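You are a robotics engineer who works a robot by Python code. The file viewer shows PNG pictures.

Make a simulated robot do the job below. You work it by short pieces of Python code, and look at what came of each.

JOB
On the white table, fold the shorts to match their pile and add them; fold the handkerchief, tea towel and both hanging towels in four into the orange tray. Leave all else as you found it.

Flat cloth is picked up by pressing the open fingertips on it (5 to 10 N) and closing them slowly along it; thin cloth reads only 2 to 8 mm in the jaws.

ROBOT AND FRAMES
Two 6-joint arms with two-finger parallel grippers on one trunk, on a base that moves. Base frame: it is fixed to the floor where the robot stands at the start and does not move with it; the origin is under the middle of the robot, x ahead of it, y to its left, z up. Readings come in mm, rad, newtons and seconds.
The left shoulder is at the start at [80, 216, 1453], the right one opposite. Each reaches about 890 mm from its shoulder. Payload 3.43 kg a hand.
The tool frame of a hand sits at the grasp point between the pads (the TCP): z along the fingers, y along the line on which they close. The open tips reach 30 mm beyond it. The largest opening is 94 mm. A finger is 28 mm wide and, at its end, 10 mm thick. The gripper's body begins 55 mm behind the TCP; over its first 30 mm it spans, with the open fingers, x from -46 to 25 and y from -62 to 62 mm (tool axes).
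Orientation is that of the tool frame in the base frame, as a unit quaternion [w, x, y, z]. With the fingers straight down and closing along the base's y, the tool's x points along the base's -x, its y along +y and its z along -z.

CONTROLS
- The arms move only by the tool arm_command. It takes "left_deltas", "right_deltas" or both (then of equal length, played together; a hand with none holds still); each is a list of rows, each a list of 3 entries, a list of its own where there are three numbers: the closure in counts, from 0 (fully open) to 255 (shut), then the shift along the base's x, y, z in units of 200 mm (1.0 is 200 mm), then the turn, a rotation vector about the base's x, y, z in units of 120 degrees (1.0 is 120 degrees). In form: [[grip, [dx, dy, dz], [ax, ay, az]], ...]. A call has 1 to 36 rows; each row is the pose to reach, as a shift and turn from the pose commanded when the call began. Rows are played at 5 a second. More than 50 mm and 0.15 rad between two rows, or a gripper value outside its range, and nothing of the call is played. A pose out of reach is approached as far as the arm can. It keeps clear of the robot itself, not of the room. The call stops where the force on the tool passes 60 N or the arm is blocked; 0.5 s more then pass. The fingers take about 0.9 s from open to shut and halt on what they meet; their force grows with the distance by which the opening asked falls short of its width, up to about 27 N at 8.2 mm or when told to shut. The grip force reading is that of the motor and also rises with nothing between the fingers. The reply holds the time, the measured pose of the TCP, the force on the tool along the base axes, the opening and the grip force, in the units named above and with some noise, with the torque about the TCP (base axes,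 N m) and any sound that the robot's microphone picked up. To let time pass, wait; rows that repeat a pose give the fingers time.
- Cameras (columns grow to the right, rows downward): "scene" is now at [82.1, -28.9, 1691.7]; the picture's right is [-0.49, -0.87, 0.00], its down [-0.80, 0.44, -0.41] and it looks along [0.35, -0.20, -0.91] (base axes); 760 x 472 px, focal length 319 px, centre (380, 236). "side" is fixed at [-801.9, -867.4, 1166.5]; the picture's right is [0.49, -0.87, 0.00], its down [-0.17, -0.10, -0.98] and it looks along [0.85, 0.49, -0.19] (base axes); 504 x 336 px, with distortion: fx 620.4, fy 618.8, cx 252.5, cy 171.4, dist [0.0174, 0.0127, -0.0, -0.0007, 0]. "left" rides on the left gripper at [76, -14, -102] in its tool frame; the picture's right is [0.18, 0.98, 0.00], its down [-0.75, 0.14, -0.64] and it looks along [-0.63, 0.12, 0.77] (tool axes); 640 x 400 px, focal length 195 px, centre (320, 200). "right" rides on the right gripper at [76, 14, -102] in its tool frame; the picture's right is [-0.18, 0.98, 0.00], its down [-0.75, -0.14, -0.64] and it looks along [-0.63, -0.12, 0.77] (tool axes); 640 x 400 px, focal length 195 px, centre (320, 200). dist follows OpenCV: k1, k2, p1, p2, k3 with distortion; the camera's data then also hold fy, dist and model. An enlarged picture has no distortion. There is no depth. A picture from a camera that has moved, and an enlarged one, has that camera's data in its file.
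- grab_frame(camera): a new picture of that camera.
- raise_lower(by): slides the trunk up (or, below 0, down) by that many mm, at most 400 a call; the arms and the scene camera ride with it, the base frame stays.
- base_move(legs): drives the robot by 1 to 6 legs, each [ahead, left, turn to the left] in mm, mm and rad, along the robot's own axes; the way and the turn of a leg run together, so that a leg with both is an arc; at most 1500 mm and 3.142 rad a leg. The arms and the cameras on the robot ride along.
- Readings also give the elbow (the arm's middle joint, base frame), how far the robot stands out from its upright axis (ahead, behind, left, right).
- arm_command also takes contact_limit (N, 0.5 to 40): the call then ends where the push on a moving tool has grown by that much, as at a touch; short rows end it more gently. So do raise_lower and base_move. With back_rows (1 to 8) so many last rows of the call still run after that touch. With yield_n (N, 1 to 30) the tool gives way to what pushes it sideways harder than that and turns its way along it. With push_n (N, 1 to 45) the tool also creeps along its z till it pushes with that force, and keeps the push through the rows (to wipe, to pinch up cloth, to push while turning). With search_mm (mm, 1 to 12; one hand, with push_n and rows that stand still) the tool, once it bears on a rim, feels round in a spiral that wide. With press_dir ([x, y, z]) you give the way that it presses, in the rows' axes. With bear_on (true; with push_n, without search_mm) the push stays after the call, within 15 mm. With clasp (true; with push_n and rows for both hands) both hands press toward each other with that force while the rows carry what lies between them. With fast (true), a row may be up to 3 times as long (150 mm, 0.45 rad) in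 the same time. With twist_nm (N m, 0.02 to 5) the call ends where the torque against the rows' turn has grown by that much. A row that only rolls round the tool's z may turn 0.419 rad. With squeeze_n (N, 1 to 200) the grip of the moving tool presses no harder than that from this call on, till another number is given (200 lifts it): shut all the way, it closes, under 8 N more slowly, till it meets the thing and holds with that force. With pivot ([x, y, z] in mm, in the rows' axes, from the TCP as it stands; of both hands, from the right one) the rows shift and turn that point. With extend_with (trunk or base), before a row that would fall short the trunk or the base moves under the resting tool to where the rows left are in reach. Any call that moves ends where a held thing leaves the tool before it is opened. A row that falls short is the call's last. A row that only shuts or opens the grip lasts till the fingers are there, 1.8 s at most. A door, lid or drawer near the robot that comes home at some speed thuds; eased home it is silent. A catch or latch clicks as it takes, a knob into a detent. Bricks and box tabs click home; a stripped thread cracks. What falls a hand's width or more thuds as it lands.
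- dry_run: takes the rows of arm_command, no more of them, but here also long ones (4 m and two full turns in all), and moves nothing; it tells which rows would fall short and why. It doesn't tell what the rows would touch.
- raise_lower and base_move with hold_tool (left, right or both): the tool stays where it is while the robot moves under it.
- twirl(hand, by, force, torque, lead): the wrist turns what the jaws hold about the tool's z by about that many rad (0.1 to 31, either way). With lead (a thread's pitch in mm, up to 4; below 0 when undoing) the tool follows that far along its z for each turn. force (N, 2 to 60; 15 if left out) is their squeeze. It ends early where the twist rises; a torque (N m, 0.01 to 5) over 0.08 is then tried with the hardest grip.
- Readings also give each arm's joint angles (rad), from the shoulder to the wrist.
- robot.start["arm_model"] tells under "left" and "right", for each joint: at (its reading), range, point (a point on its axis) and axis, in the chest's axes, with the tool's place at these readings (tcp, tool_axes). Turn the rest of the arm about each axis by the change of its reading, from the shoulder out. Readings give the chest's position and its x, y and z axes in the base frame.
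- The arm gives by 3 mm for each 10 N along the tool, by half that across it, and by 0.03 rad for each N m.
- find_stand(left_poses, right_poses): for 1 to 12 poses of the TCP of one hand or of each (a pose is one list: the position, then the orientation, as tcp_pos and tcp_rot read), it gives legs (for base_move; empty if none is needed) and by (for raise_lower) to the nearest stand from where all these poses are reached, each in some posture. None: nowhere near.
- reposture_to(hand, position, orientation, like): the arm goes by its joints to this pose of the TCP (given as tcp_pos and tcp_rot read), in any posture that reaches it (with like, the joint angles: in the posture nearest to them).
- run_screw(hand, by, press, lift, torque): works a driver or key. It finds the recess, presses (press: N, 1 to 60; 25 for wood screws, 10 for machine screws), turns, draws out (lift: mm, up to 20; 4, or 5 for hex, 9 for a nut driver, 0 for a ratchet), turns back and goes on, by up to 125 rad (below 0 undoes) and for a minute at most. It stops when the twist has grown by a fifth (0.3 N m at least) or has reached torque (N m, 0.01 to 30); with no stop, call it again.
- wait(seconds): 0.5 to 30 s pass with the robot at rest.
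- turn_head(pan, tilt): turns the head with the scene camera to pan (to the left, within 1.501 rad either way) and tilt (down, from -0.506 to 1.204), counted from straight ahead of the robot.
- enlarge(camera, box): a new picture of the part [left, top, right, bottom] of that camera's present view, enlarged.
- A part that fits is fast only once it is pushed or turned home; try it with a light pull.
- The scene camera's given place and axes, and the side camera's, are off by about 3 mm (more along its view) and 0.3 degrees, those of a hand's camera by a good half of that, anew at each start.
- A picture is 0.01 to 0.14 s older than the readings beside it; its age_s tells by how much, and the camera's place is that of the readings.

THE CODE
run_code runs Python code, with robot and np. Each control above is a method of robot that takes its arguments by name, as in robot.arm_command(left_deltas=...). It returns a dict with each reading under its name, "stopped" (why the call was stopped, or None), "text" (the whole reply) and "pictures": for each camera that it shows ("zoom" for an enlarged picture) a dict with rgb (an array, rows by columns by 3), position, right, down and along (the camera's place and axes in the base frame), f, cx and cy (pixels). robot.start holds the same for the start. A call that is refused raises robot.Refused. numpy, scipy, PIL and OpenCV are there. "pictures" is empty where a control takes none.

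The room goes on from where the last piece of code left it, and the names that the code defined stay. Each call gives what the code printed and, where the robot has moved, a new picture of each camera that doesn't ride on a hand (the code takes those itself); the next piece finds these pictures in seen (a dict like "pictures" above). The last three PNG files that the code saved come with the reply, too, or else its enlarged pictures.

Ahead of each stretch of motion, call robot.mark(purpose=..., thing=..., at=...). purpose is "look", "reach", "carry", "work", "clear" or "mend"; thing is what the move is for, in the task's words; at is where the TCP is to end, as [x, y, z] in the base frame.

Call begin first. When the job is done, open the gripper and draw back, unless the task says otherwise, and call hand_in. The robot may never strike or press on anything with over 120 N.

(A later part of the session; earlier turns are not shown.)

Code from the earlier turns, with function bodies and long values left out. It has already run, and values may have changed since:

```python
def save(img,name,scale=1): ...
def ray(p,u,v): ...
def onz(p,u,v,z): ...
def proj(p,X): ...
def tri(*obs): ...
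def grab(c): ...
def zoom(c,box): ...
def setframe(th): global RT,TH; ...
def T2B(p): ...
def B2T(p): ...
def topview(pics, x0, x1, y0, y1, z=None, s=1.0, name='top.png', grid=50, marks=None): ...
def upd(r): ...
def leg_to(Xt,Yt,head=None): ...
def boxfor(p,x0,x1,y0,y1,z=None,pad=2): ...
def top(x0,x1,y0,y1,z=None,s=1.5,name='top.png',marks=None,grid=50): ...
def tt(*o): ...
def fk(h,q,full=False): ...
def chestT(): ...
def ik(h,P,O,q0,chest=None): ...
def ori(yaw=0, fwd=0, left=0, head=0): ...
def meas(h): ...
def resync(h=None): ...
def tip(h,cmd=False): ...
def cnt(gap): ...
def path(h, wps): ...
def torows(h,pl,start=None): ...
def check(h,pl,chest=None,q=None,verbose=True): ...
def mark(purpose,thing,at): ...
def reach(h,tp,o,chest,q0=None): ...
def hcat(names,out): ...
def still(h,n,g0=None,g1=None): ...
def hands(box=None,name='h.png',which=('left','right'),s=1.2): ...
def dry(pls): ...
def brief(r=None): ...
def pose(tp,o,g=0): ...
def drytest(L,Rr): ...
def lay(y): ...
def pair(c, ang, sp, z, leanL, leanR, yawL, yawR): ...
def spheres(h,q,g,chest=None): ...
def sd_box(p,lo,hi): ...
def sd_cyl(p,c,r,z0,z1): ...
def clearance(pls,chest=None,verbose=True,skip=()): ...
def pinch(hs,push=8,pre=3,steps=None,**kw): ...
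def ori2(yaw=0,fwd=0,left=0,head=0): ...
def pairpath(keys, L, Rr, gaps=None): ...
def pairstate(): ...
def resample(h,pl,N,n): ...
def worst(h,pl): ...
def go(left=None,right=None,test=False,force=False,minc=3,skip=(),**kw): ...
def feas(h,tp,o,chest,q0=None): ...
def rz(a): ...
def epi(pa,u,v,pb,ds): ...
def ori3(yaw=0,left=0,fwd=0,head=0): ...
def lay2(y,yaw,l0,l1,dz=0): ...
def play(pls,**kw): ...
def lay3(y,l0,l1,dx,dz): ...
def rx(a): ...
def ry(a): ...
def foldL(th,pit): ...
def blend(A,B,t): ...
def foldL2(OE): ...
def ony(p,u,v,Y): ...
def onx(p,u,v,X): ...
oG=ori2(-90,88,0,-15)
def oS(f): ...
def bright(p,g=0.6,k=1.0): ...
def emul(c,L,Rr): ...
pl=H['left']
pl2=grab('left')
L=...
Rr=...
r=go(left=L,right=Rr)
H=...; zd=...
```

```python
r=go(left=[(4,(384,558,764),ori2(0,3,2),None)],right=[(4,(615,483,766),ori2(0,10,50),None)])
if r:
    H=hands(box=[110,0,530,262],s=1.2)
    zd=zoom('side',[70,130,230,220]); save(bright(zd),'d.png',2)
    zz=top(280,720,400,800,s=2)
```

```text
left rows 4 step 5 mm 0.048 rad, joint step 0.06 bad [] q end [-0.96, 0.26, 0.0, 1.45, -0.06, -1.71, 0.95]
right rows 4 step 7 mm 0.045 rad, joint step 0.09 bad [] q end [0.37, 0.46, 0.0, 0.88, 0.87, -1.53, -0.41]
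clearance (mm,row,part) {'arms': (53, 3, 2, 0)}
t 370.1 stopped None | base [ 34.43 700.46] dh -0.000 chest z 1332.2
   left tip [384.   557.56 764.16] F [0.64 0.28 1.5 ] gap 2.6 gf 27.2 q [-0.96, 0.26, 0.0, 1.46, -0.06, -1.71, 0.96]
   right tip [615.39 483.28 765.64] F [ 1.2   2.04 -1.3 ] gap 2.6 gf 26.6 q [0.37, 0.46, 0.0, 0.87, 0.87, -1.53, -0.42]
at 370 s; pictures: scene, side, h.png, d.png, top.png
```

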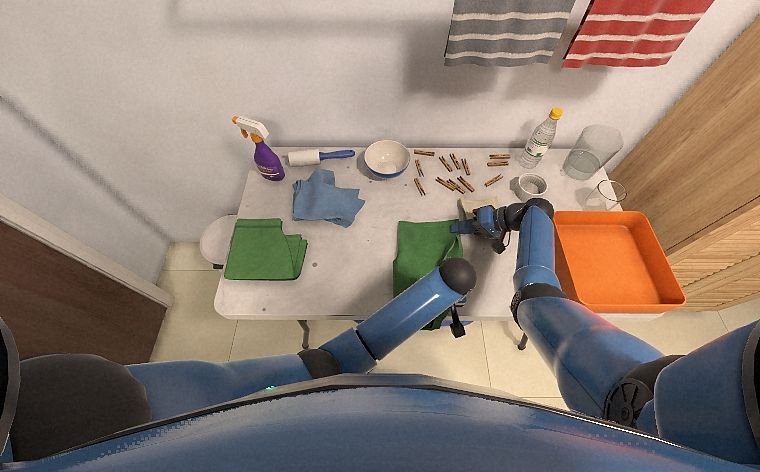

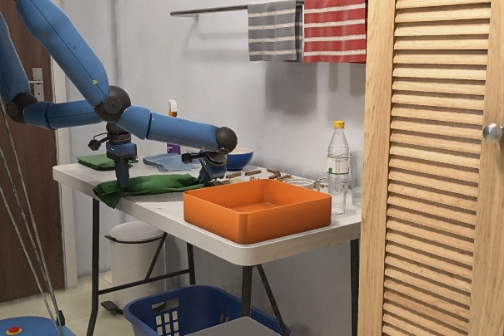

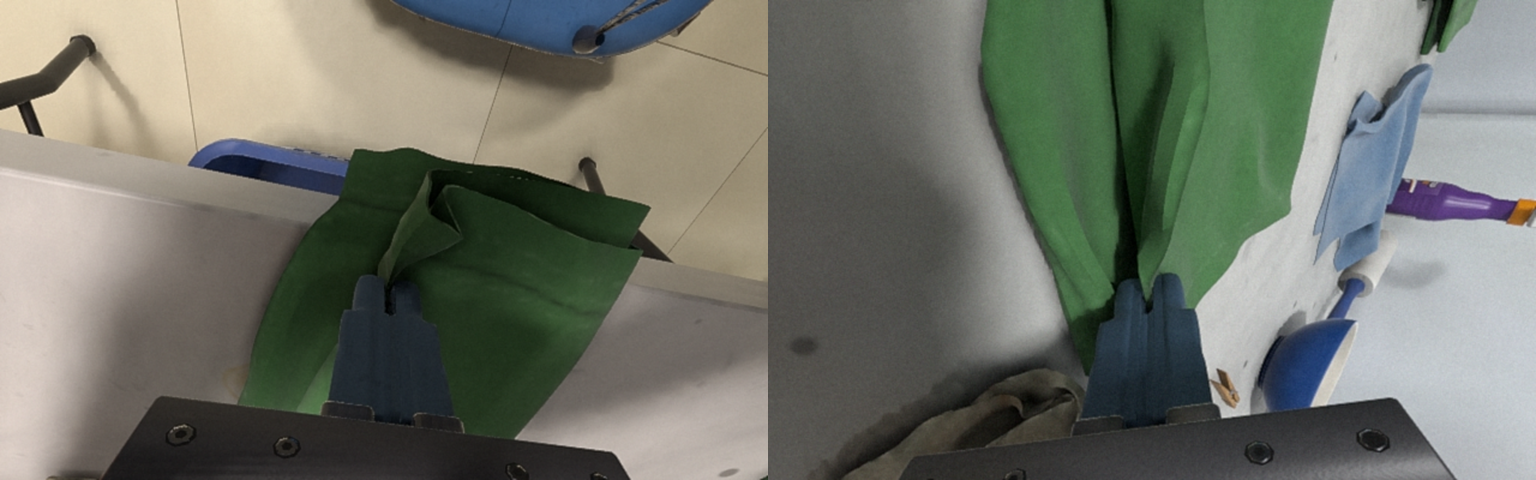

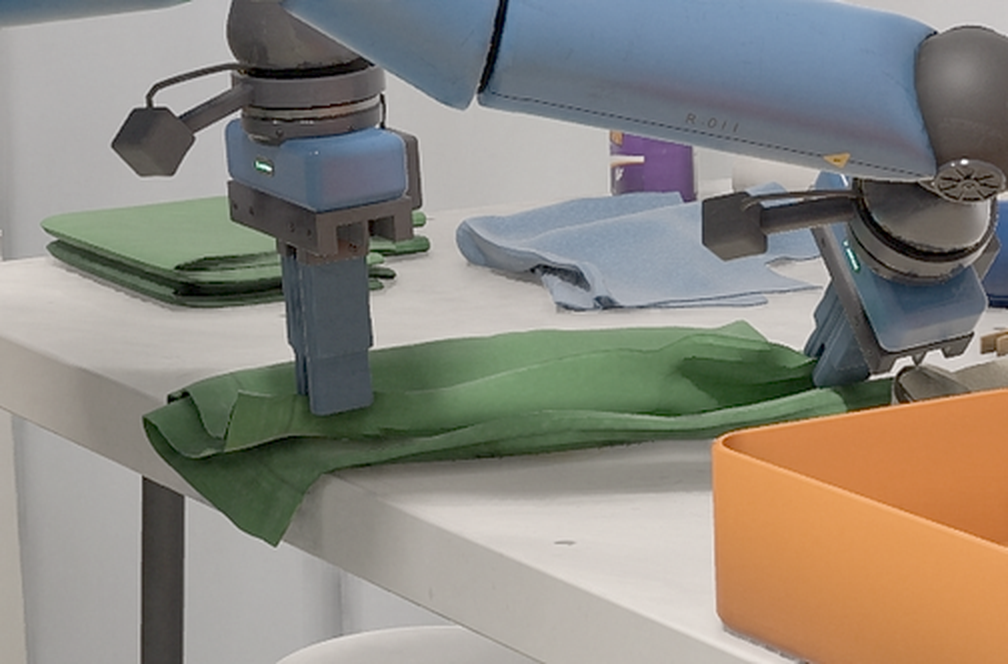

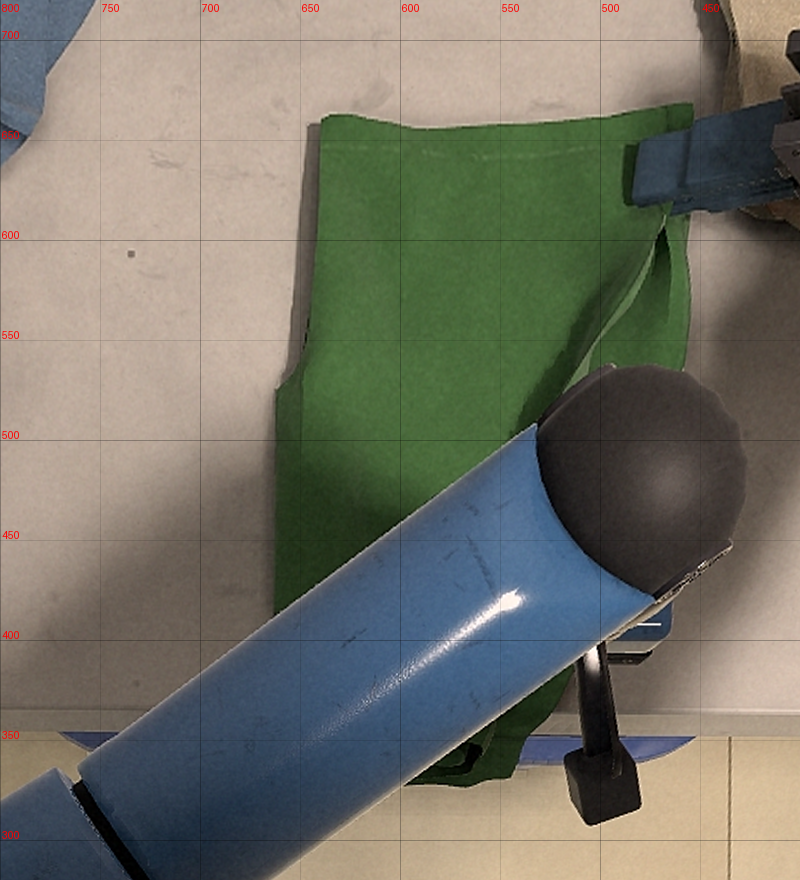

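```python
oR=meas('right')[1]; tR=tip('right')
L=[(2,(384,551,765),ori2(0,3,-2),16),(3,(384,524,768),ori2(0,3,-12),26),(2,(384,512,790),ori2(0,3,-17),30),(5,(400,600,860),ori2(0,10,-14),40)]
Rr=[(2,tR+[0,-3,4],oR,14),(3,tR+[-3,-30,20],oR,22),(2,tR+[-8,-42,50],ori2(0,10,44),26),(5,(590,420,890),ori2(0,10,25),30)]
mark('clear','shorts',(400,600,860))
r=go(left=L,right=Rr)
if r:
    H=hands(box=[110,0,530,262],s=1.2)
    zd=zoom('side',[70,130,230,220]); save(bright(zd),'d.png',2)
    zz=top(280,720,400,800,s=2)
```

```text
left rows 12 step 35 mm 0.058 rad, joint step 0.10 bad [] q end [-0.81, 0.06, 0.0, 1.99, 0.04, -1.75, 0.85]
right rows 12 step 19 mm 0.066 rad, joint step 0.12 bad [] q end [0.36, 0.35, 0.0, 1.64, 0.5, -1.92, -0.13]
clearance (mm,row,part) {'arms': (57, 0, 2, 0)}
t 373.5 stopped None | base [ 34.43 700.46] dh -0.000 chest z 1332.2
   left tip [399.66 600.52 859.47] F [-0.17 -0.62 -1.2 ] gap 41.0 gf 0.0 q [-0.82, 0.05, 0.0, 1.99, 0.03, -1.74, 0.85]
   right tip [590.44 420.09 890.35] F [ 0.34 -0.29 -1.2 ] gap 29.3 gf 0.0 q [0.36, 0.35, 0.0, 1.63, 0.51, -1.92, -0.13]
at 373 s; pictures: scene, side, h.png, d.png, top.png
```

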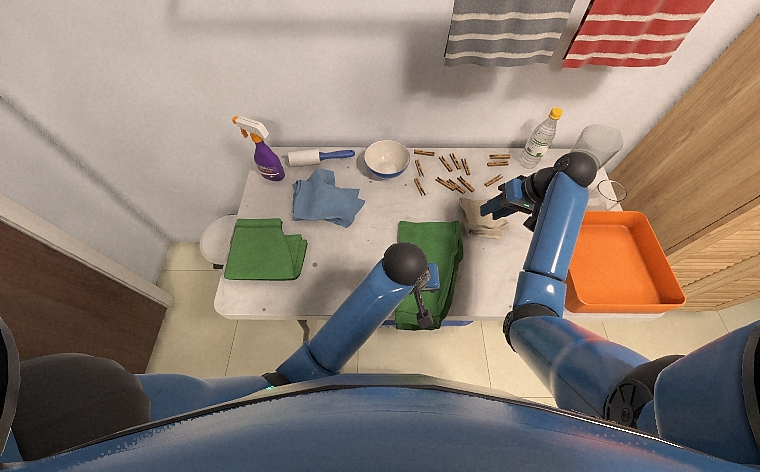

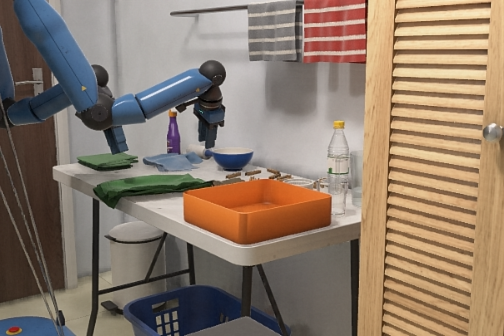

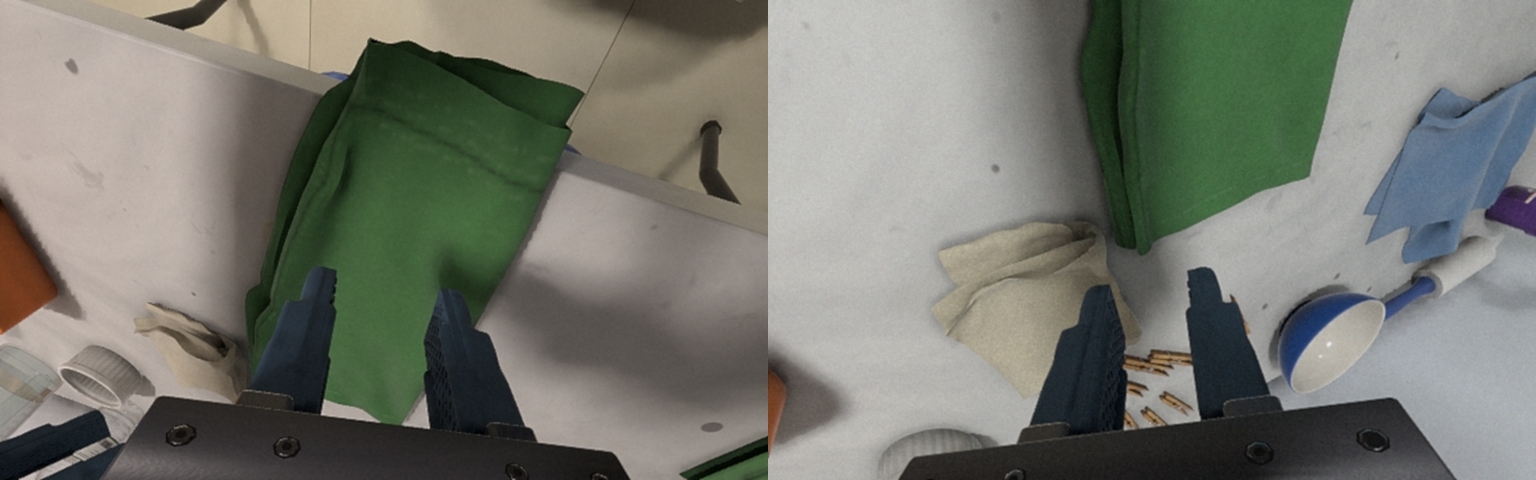

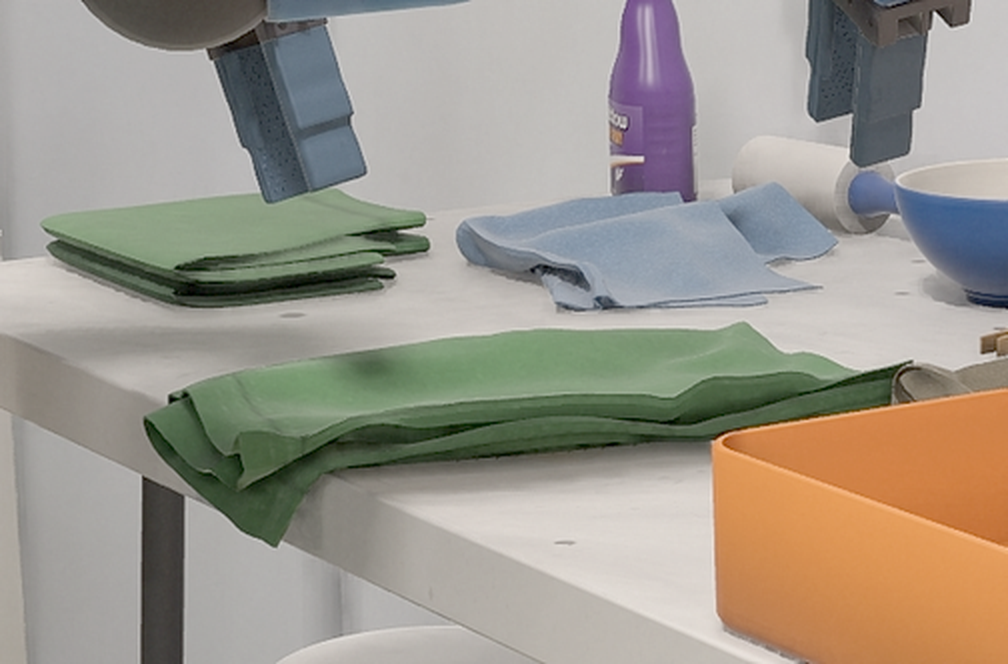

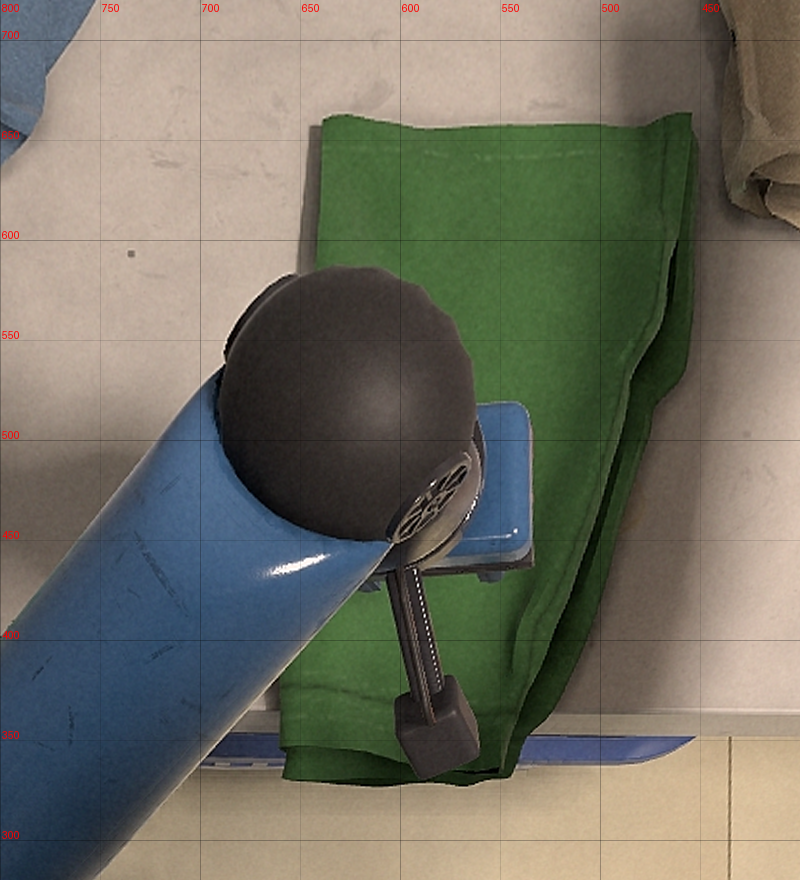

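```python
mark('reach','shorts',(305,612,735))
r=upd(robot.base_move(legs=[leg_to(-130,620)])); resync(); brief(r)
o0=meas('left')[1]
r=go(left=[(8,(262,585,800),blend(o0,oG,.55),60),(8,(300,613,733),oG,70)])
if r:
    zl=zoom('left',[170,30,470,218]); save(bright(zl),'l.png',1.8)
    zd=zoom('side',[65,160,145,225]); save(bright(zd),'d.png',2)
    zs=zoom('scene',[340,225,440,290]); save(bright(zs),'s.png',1.4)
```

```text
t 375.7 stopped None | base [-126.12  620.91] dh 0.001 chest z 1332.2
   left tip [236.45 518.8  859.91] F [0.66 0.5  0.7 ] gap 41.0 gf 0.0 q [-0.81, 0.06, 0.0, 1.99, 0.04, -1.75, 0.85]
   right tip [426.26 339.15 890.07] F [-0.03 -1.21 -1.7 ] gap 29.3 gf 0.1 q [0.36, 0.35, 0.0, 1.64, 0.51, -1.92, -0.13]
left rows 18 step 11 mm 0.138 rad, joint step 0.22 bad [] q end [-0.92, -0.16, 0.0, 1.06, -2.22, -0.88, 0.9]
clearance (mm,row,part) {'arms': (106, 4, 2, 0)}
DRY: left hand would fall short: row 7, 8, 9, 10, 11, 12, 13, 14, 15, 16, 17, 18 (row 7: the arm would meet the robot's body; short by 11.0 mm and 0.14 rad; another posture of the arm reaches the last pose; with extend_with the robot looks for a place from which the rows are in reach)
NOT MOVED
at 376 s; pictures: scene, side
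```

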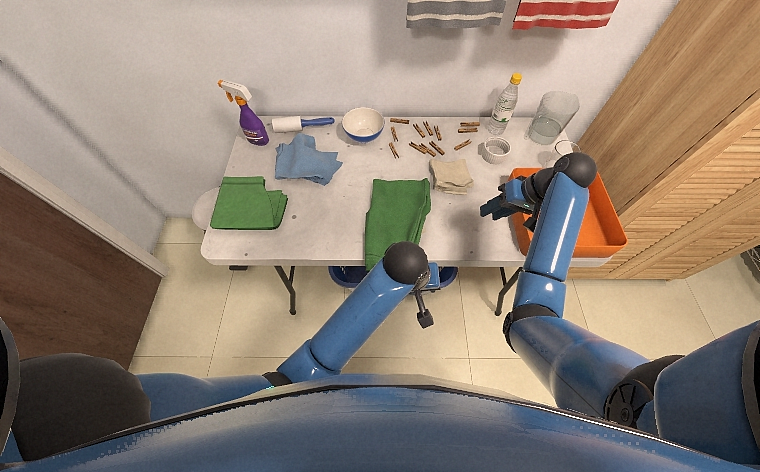

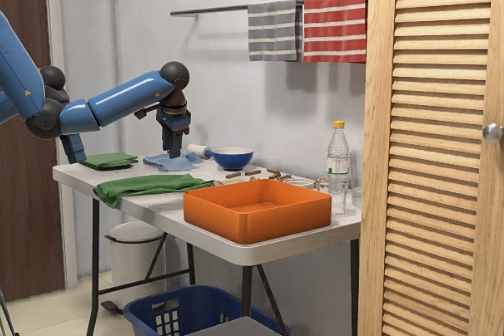

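```python
r=go(left=[(5,(315,580,850),blend(o0,oG,.28),55),(6,(325,618,808),blend(o0,oG,.68),66),(6,(312,612,735),oG,72)])
if r:
    zl=zoom('left',[170,30,470,218]); save(bright(zl),'l.png',1.8)
    zd=zoom('side',[65,160,145,225]); save(bright(zd),'d.png',2)
    zs=zoom('scene',[340,225,440,290]); save(bright(zs),'s.png',1.4)
```

```text
left rows 18 step 22 mm 0.143 rad, joint step 0.21 bad [] q end [-0.88, -0.15, 0.0, 1.05, -2.26, -0.85, 0.92]
clearance (mm,row,part) {'arms': (123, 0, 4, 0)}
t 379.8 stopped None | base [-125.93  620.99] dh 0.001 chest z 1332.2
   left tip [312.29 611.98 735.01] F [ 3.44 -0.16  2.1 ] gap 72.5 gf 0.0 q [-0.87, -0.15, 0.0, 1.05, -2.27, -0.84, 0.92]
   right tip [426.83 339.33 889.85] F [ 1.71 -2.21 -1.7 ] gap 29.3 gf 0.1 q [0.36, 0.35, 0.0, 1.64, 0.51, -1.92, -0.13]
at 380 s; pictures: scene, side, l.png, d.png, s.png
```

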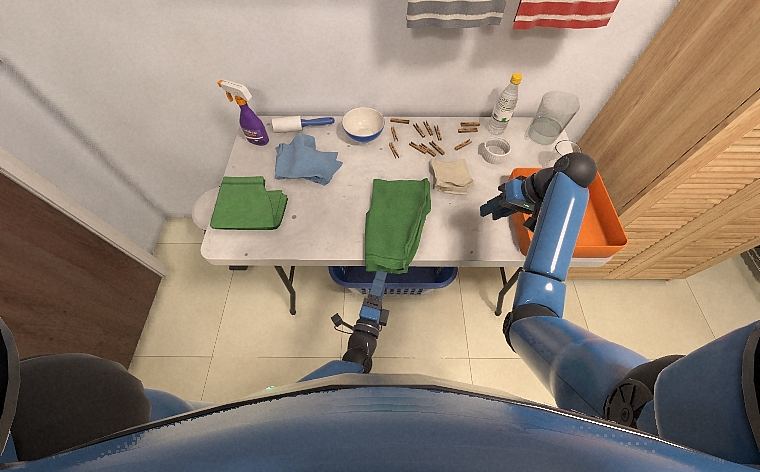

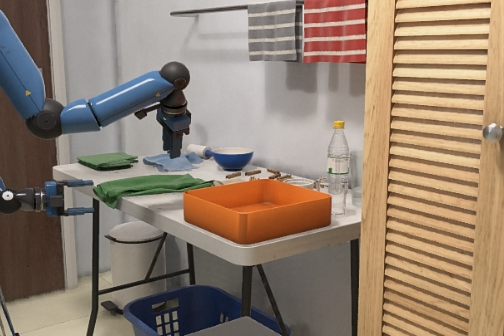

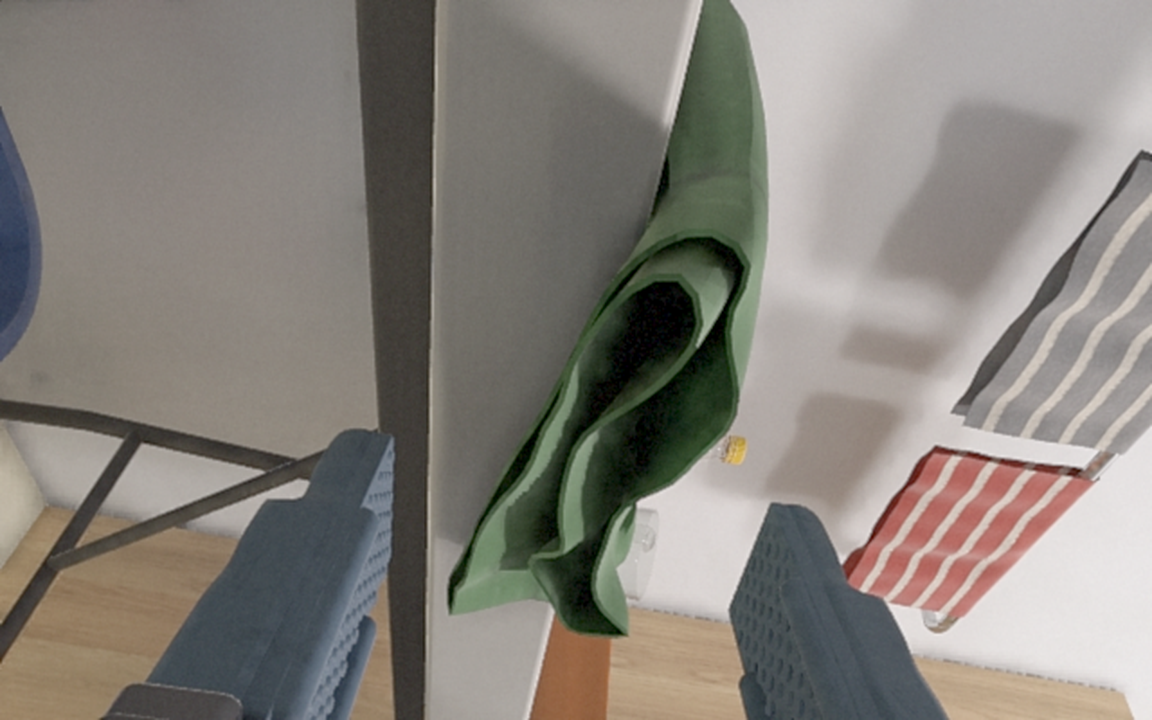

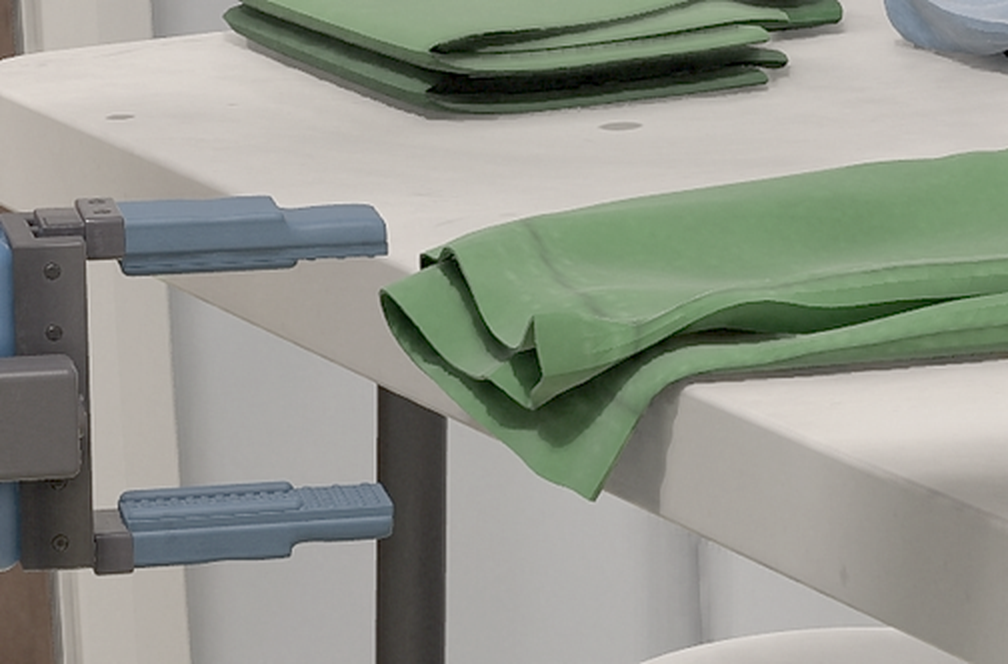

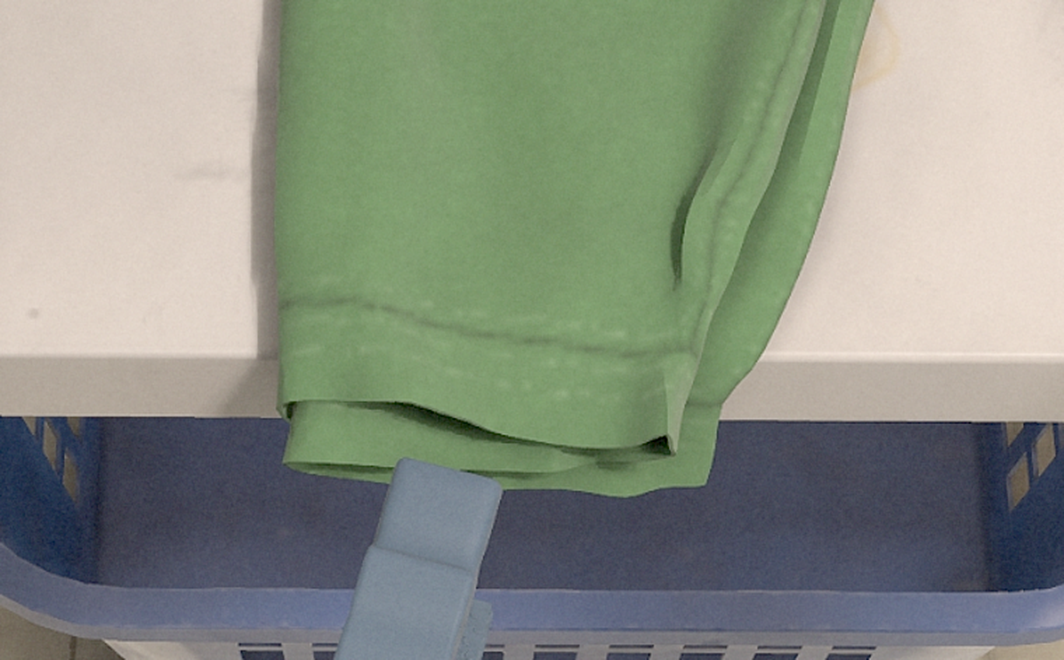

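```python
print('A',tt((zl,452/1.8,612/1.8),(zd,597/2,498/2),(zs,708/1.4,485/1.4)))
print('fold inner',tt((zl,680/1.8,279/1.8),(zd,381/2,295/2),(zs,284/1.4,462/1.4)))
print('fold outer',tt((zl,710/1.8,238/1.8),(zs,279/1.4,405/1.4)))
print('B',tt((zl,625/1.8,635/1.8),(zs,676/1.4,452/1.4)))
print('table edge',B2T(onz(zs,100/1.4,357/1.4,738)),B2T(onz(zs,900/1.4,358/1.4,738)),B2T(onz(zs,100/1.4,417/1.4,695)))
for u,v in ((560,385),(505,478),(470,545)):
    print([np.round(onx(zl,u/1.8,v/1.8,X),0).tolist() for X in (335,345,355)])
for hd in (-4,-8):
    o=ori2(-90,88,0,hd); go(left=[(4,(335,592,741),o,78),(3,(359,588,743),o,78),(4,None,None,0)],skip=('table',),test=True)
```

```text
A (array([343.  , 536.09, 705.34]), [1.0, 2.8, 3.0])
fold inner (array([332.25, 657.29, 743.92]), [1.3, 2.0, 2.1])
fold outer (array([345.29, 659.13, 748.85]), [1.4, 1.4])
B (array([330.09, 552.03, 756.48]), [2.3, 2.3])
table edge [366.04 712.39 738.  ] [365.2  484.03 738.  ] [366.77 716.23 695.  ]
[[335.0, 628.0, 726.0], [345.0, 621.0, 727.0], [355.0, 614.0, 727.0]]
[[335.0, 601.0, 718.0], [345.0, 592.0, 717.0], [355.0, 582.0, 717.0]]
[[335.0, 576.0, 711.0], [345.0, 565.0, 710.0], [355.0, 554.0, 709.0]]
left rows 11 step 10 mm 0.049 rad, joint step 0.10 bad [] q end [-0.92, 0.06, 0.0, 0.86, -2.03, -1.0, 0.77]
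clearance (mm,row,part) {'arms': (248, 6, 6, 6)}
DRY: every row is in reach
left rows 11 step 10 mm 0.032 rad, joint step 0.07 bad [] q end [-0.88, 0.02, 0.0, 0.91, -2.12, -0.92, 0.82]
clearance (mm,row,part) {'arms': (248, 6, 6, 6)}
DRY: every row is in reach
at 380 s; pictures: scene, side
```

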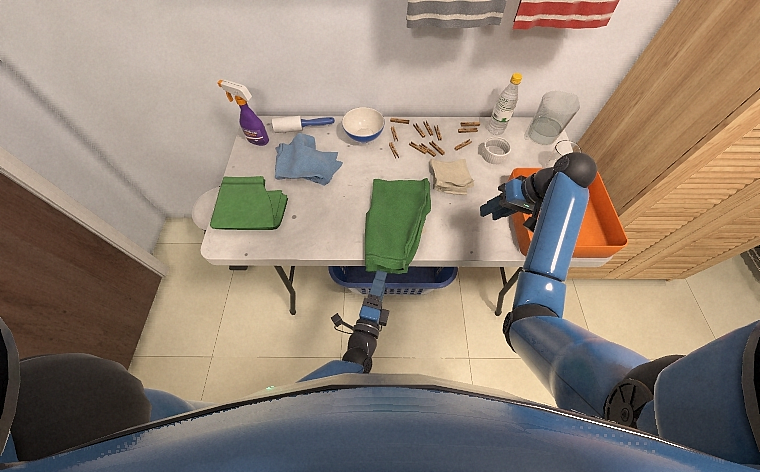

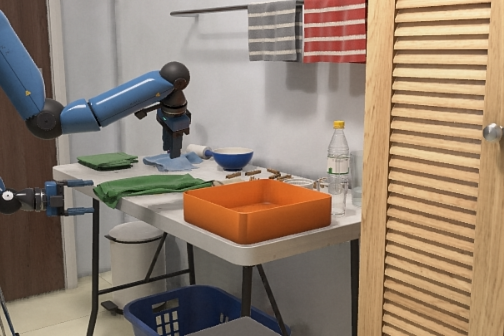

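```python
oG2=ori2(-90,88,0,-4)
mark('reach','shorts',(360,590,742))
r=go(left=[(4,(335,594,741),oG2,80),(3,(360.5,590,742),oG2,80)],skip=('table',),contact_limit=7)
if r:
    zl=zoom('left',[220,90,420,215]); save(bright(zl),'l.png',1.8)
    zd=zoom('side',[75,165,140,220]); save(bright(zd),'d.png',2)
```

```text
left rows 7 step 9 mm 0.049 rad, joint step 0.10 bad [] q end [-0.92, 0.06, 0.0, 0.86, -2.04, -0.99, 0.78]
clearance (mm,row,part) {'arms': (249, 6, 6, 6)}
t 382.7 stopped None | base [-125.93  620.99] dh 0.001 chest z 1332.2
   left tip [360.44 590.22 741.56] F [ 0.83 -1.93 -0.4 ] gap 79.7 gf 0.1 q [-0.92, 0.06, 0.0, 0.86, -2.03, -0.99, 0.78]
   right tip [426.66 339.47 889.95] F [ 1.67 -2.11 -1.8 ] gap 29.3 gf 0.1 q [0.36, 0.35, 0.0, 1.64, 0.51, -1.92, -0.13]
at 383 s; pictures: scene, side, l.png, d.png
```

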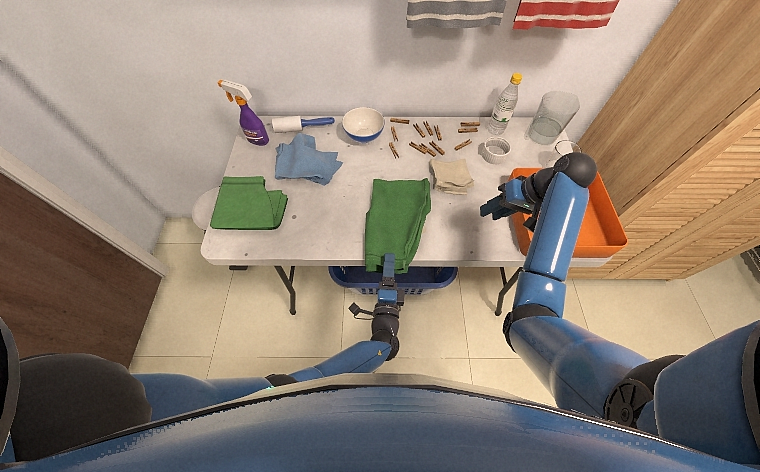

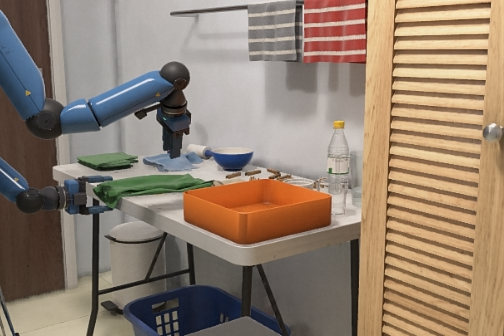

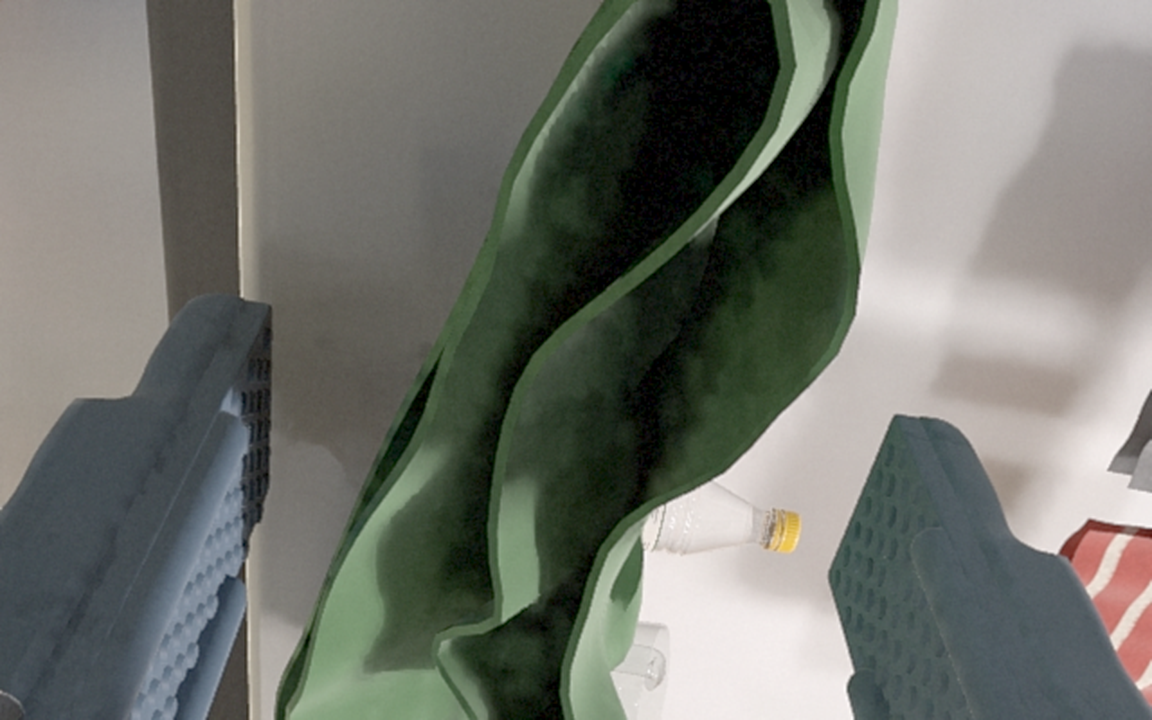

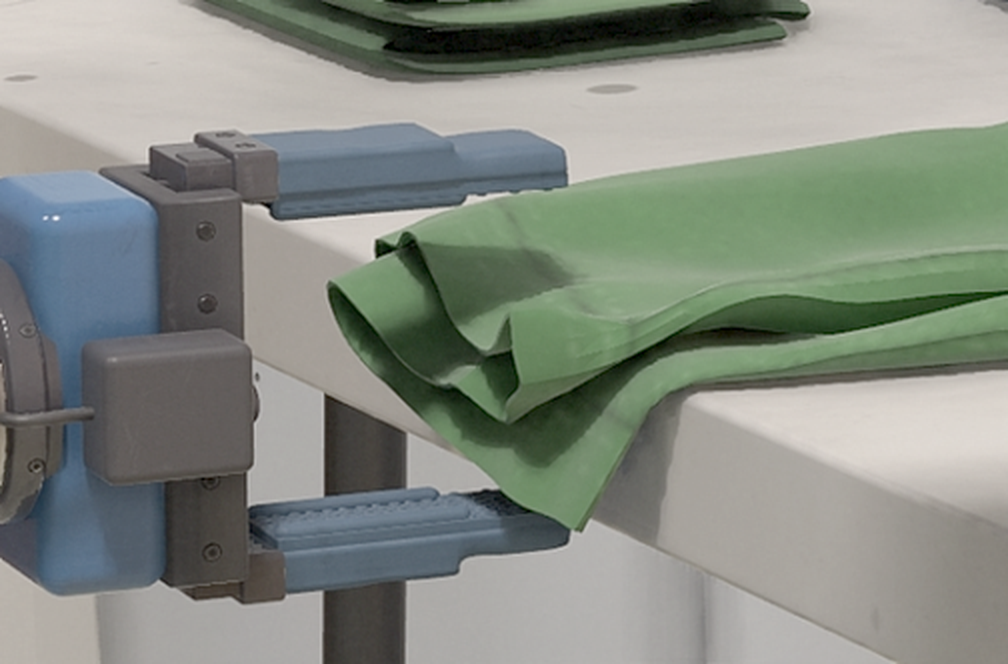

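```python
c={ 'a':[[335.0, 628.0, 726.0], [345.0, 621.0, 727.0], [355.0, 614.0, 727.0]],'b':[[335.0, 601.0, 718.0], [345.0, 592.0, 717.0], [355.0, 582.0, 717.0]],'c':[[335.0, 576.0, 711.0], [345.0, 565.0, 710.0], [355.0, 554.0, 709.0]]}
for k,v in c.items(): print(k,[np.round(proj(zl,T2B(p))*1.8).tolist() for p in v])
for u,v in ((435,358),(395,440),(355,520),(310,625)):
    print((u,v),[np.round(onx(zl,u/1.8,v/1.8,X),0).tolist() for X in (338,345,352)])
print(np.round(proj(zl,T2B([361,604,702]))*1.8),np.round(proj(zl,T2B([359.5,576,702]))*1.8))
```

```text
a [[478.0, 247.0], [491.0, 270.0], [492.0, 287.0]]
b [[377.0, 462.0], [379.0, 474.0], [388.0, 490.0]]
c [[310.0, 614.0], [317.0, 621.0], [323.0, 627.0]]
(435, 358) [[338.0, 614.0, 723.0], [345.0, 609.0, 722.0], [352.0, 605.0, 722.0]]
(395, 440) [[338.0, 602.0, 719.0], [345.0, 597.0, 719.0], [352.0, 592.0, 718.0]]
(355, 520) [[338.0, 590.0, 715.0], [345.0, 584.0, 714.0], [352.0, 578.0, 713.0]]
(310, 625) [[338.0, 571.0, 710.0], [345.0, 564.0, 709.0], [352.0, 557.0, 708.0]]
[288. 299.] [284. 486.]
at 383 s; pictures: none, as the robot has not moved
```

```python
r=go(left=[(6,(361,590,744),oG2,12),(2,None,None,0),(1,None,None,0)],skip=('table',))
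if r:
    zl=zoom('left',[250,110,390,198]); save(bright(zl),'l.png',1.8)
    zd=zoom('side',[75,165,140,220]); save(bright(zd),'d.png',2)
```

```text
left rows 9 step 1 mm 0.001 rad, joint step 0.00 bad [] q end [-0.91, 0.05, 0.0, 0.87, -2.03, -0.99, 0.77]
clearance (mm,row,part) {'arms': (251, 0, 6, 6)}
t 391.3 stopped None | base [-125.93  620.99] dh 0.001 chest z 1332.2
   left tip [361.15 589.94 744.07] F [ 2.68 -0.16 -1.1 ] gap 7.7 gf 5.4 q [-0.92, 0.06, 0.0, 0.87, -2.02, -1.0, 0.76]
   right tip [426.66 339.47 889.95] F [ 1.65 -2.34 -1.7 ] gap 29.3 gf 0.1 q [0.36, 0.35, 0.0, 1.64, 0.51, -1.92, -0.13]
at 391 s; pictures: scene, side, l.png, d.png
```

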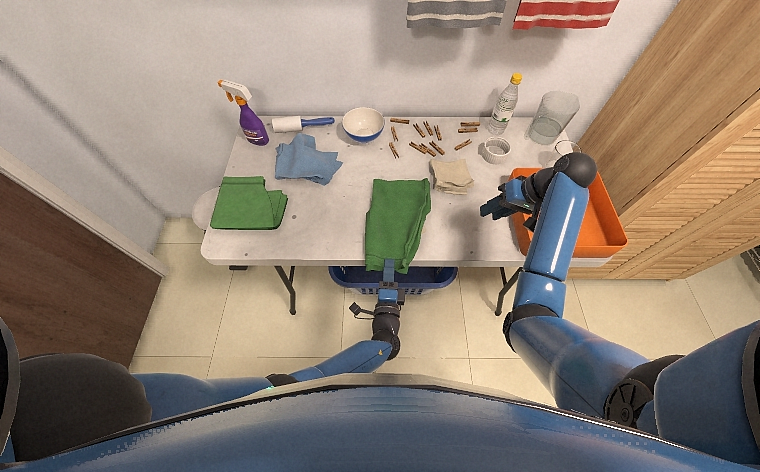

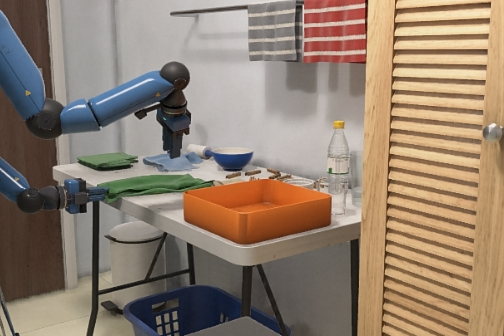

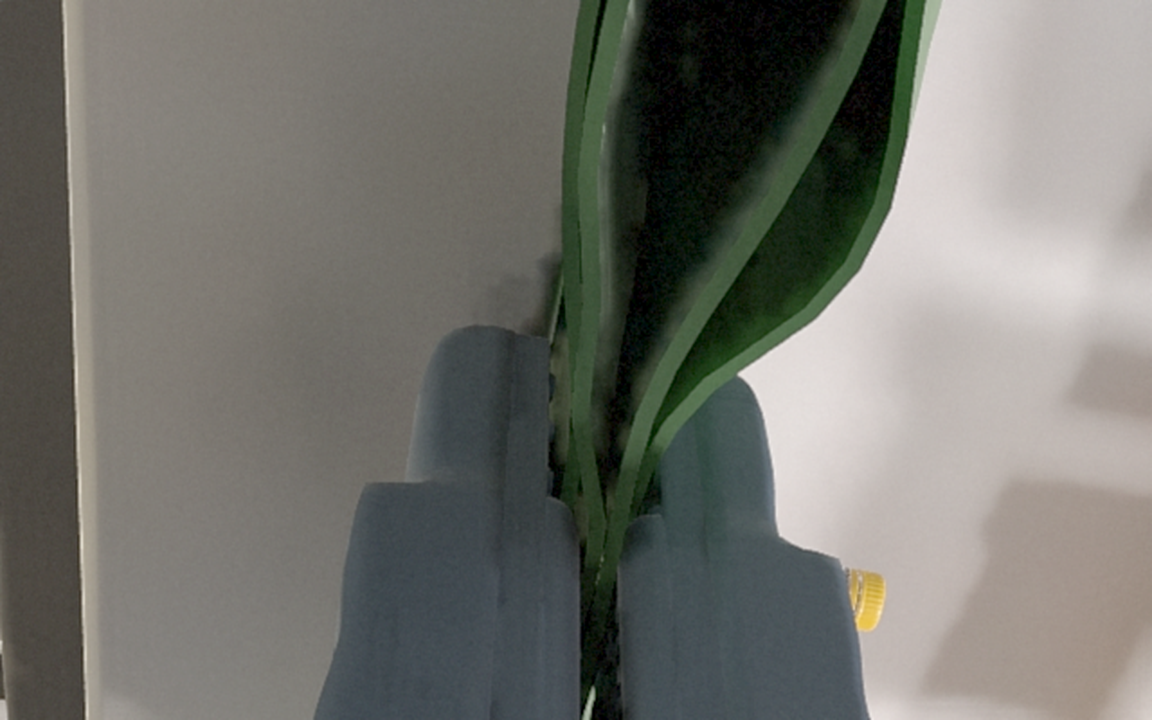

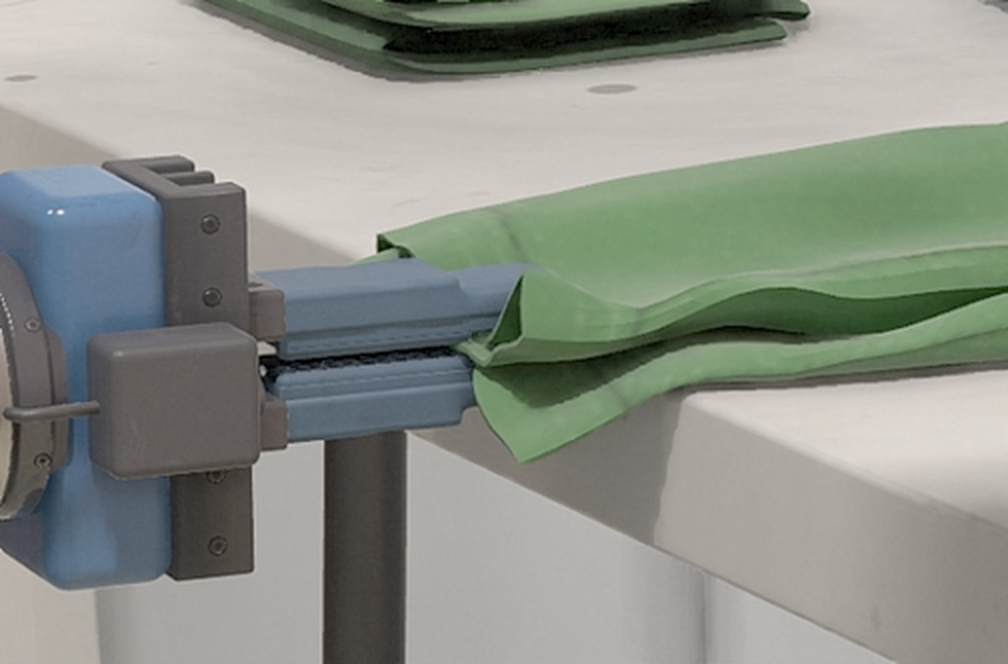

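```python
def oT(f,l=0): return ry(88-f)@ori2(-90,88,0,-4+l)
for c in ([100,830,1332],[60,830,1332],[100,830,1400]):
    print(c,[reach('left',p,oT(f),c,[0,.4,0,1.8,0,-1.6,-1.5]) for p,f in (((625,1054,1110),32),((560,1054,1020),25),((470,1054,935),8),((540,1054,915),-10),((625,1054,797),-27))])
mark('carry','shorts',(405,820,1115))
r=go(left=[(3,(360,590,762),oT(86),None),(1,None,None,None)],skip=('table',))
```

```text
[100, 830, 1332] [([0.09, 0.28, 0.0, 2.47, 0.16, -1.99, -1.56], 7, np.float64(0.22)), ([0.09, 0.04, 0.0, 2.51, 0.13, -1.99, -1.59], 4, np.float64(0.13)), ([0.1, -0.21, 0.0, 2.51, 0.1, -1.99, -1.62], 5, np.float64(0.18)), ([0.07, 0.02, 0.0, 2.19, 0.09, -1.99, -1.58], 13, np.float64(0.4)), ([0.05, 0.61, 0.0, 0.91, 0.06, -1.99, -1.59], 4, np.float64(0.01))]
[60, 830, 1332] [([0.08, 0.39, 0.0, 2.32, 0.14, -1.99, -1.56], 5, np.float64(0.17)), ([0.08, 0.15, 0.0, 2.38, 0.12, -1.99, -1.59], 3, np.float64(0.11)), ([0.09, -0.1, 0.0, 2.4, 0.1, -1.99, -1.6], 6, np.float64(0.18)), ([0.07, 0.14, 0.0, 2.05, 0.09, -1.99, -1.57], 13, np.float64(0.38)), ([0.04, 0.82, 0.0, 0.52, 0.05, -1.82, -1.6], 0, np.float64(0.0))]
[100, 830, 1400] [([0.08, 0.22, 0.0, 2.36, 0.12, -1.99, -1.59], 1, np.float64(0.04)), ([0.09, -0.02, 0.0, 2.37, 0.11, -1.91, -1.62], 0, np.float64(0.0)), ([0.1, -0.19, 0.0, 2.3, 0.09, -1.97, -1.63], 0, np.float64(0.0)), ([0.07, 0.06, 0.0, 1.95, 0.07, -1.99, -1.6], 7, np.float64(0.2)), ([0.04, 0.73, 0.0, 0.47, 0.05, -1.67, -1.61], 0, np.float64(0.0))]
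left rows 4 step 10 mm 0.012 rad, joint step 0.09 bad [] q end [-0.92, -0.01, 0.0, 1.06, -1.92, -0.92, 0.62]
clearance (mm,row,part) {'arms': (240, 3, 2, 0)}
t 392.3 stopped None | base [-125.93  620.99] dh 0.001 chest z 1332.2
   left tip [359.74 589.81 762.24] F [ 3.31 -0.11 -2.7 ] gap 7.7 gf 5.5 q [-0.91, -0.02, 0.0, 1.07, -1.92, -0.91, 0.63]
   right tip [426.75 339.51 889.95] F [ 1.27 -1.96 -1.5 ] gap 29.3 gf 0.1 q [0.36, 0.35, 0.0, 1.64, 0.51, -1.92, -0.13]
at 392 s; pictures: scene, side
```

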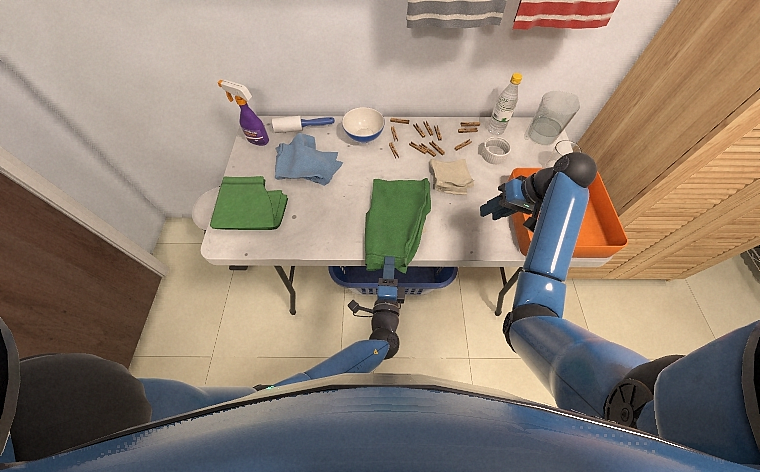

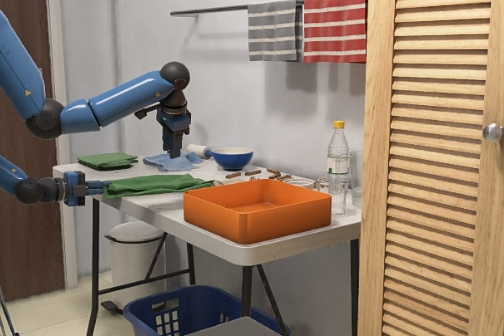

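```python
zl0=zoom('left',[250,110,390,198]); save(bright(zl0),'l0.png',1.1)
r=go(left=[(7,(395,590,900),oT(62),None)])
zl=zoom('left',[250,110,390,198]); save(bright(zl),'l1.png',1.1); hcat(['l0.png','l1.png'],'l.png')
zd=zoom('side',[60,110,220,220]); save(bright(zd),'d.png',2)
```

```text
left rows 7 step 22 mm 0.060 rad, joint step 0.22 bad [] q end [-0.77, -0.07, 0.0, 1.89, -0.73, -0.99, -0.71]
clearance (mm,row,part) {'arms': (166, 5, 2, 0)}
t 394.7 stopped None | base [-125.93  620.99] dh 0.001 chest z 1332.2
   left tip [395.58 589.9  899.61] F [ 2.21  0.18 -1.4 ] gap 7.7 gf 5.9 q [-0.76, -0.07, 0.0, 1.89, -0.73, -0.99, -0.72]
   right tip [426.77 339.37 889.76] F [ 1.09 -2.04 -2.  ] gap 29.3 gf 0.0 q [0.36, 0.35, 0.0, 1.64, 0.51, -1.92, -0.13]
at 395 s; pictures: scene, side, l.png, d.png
```

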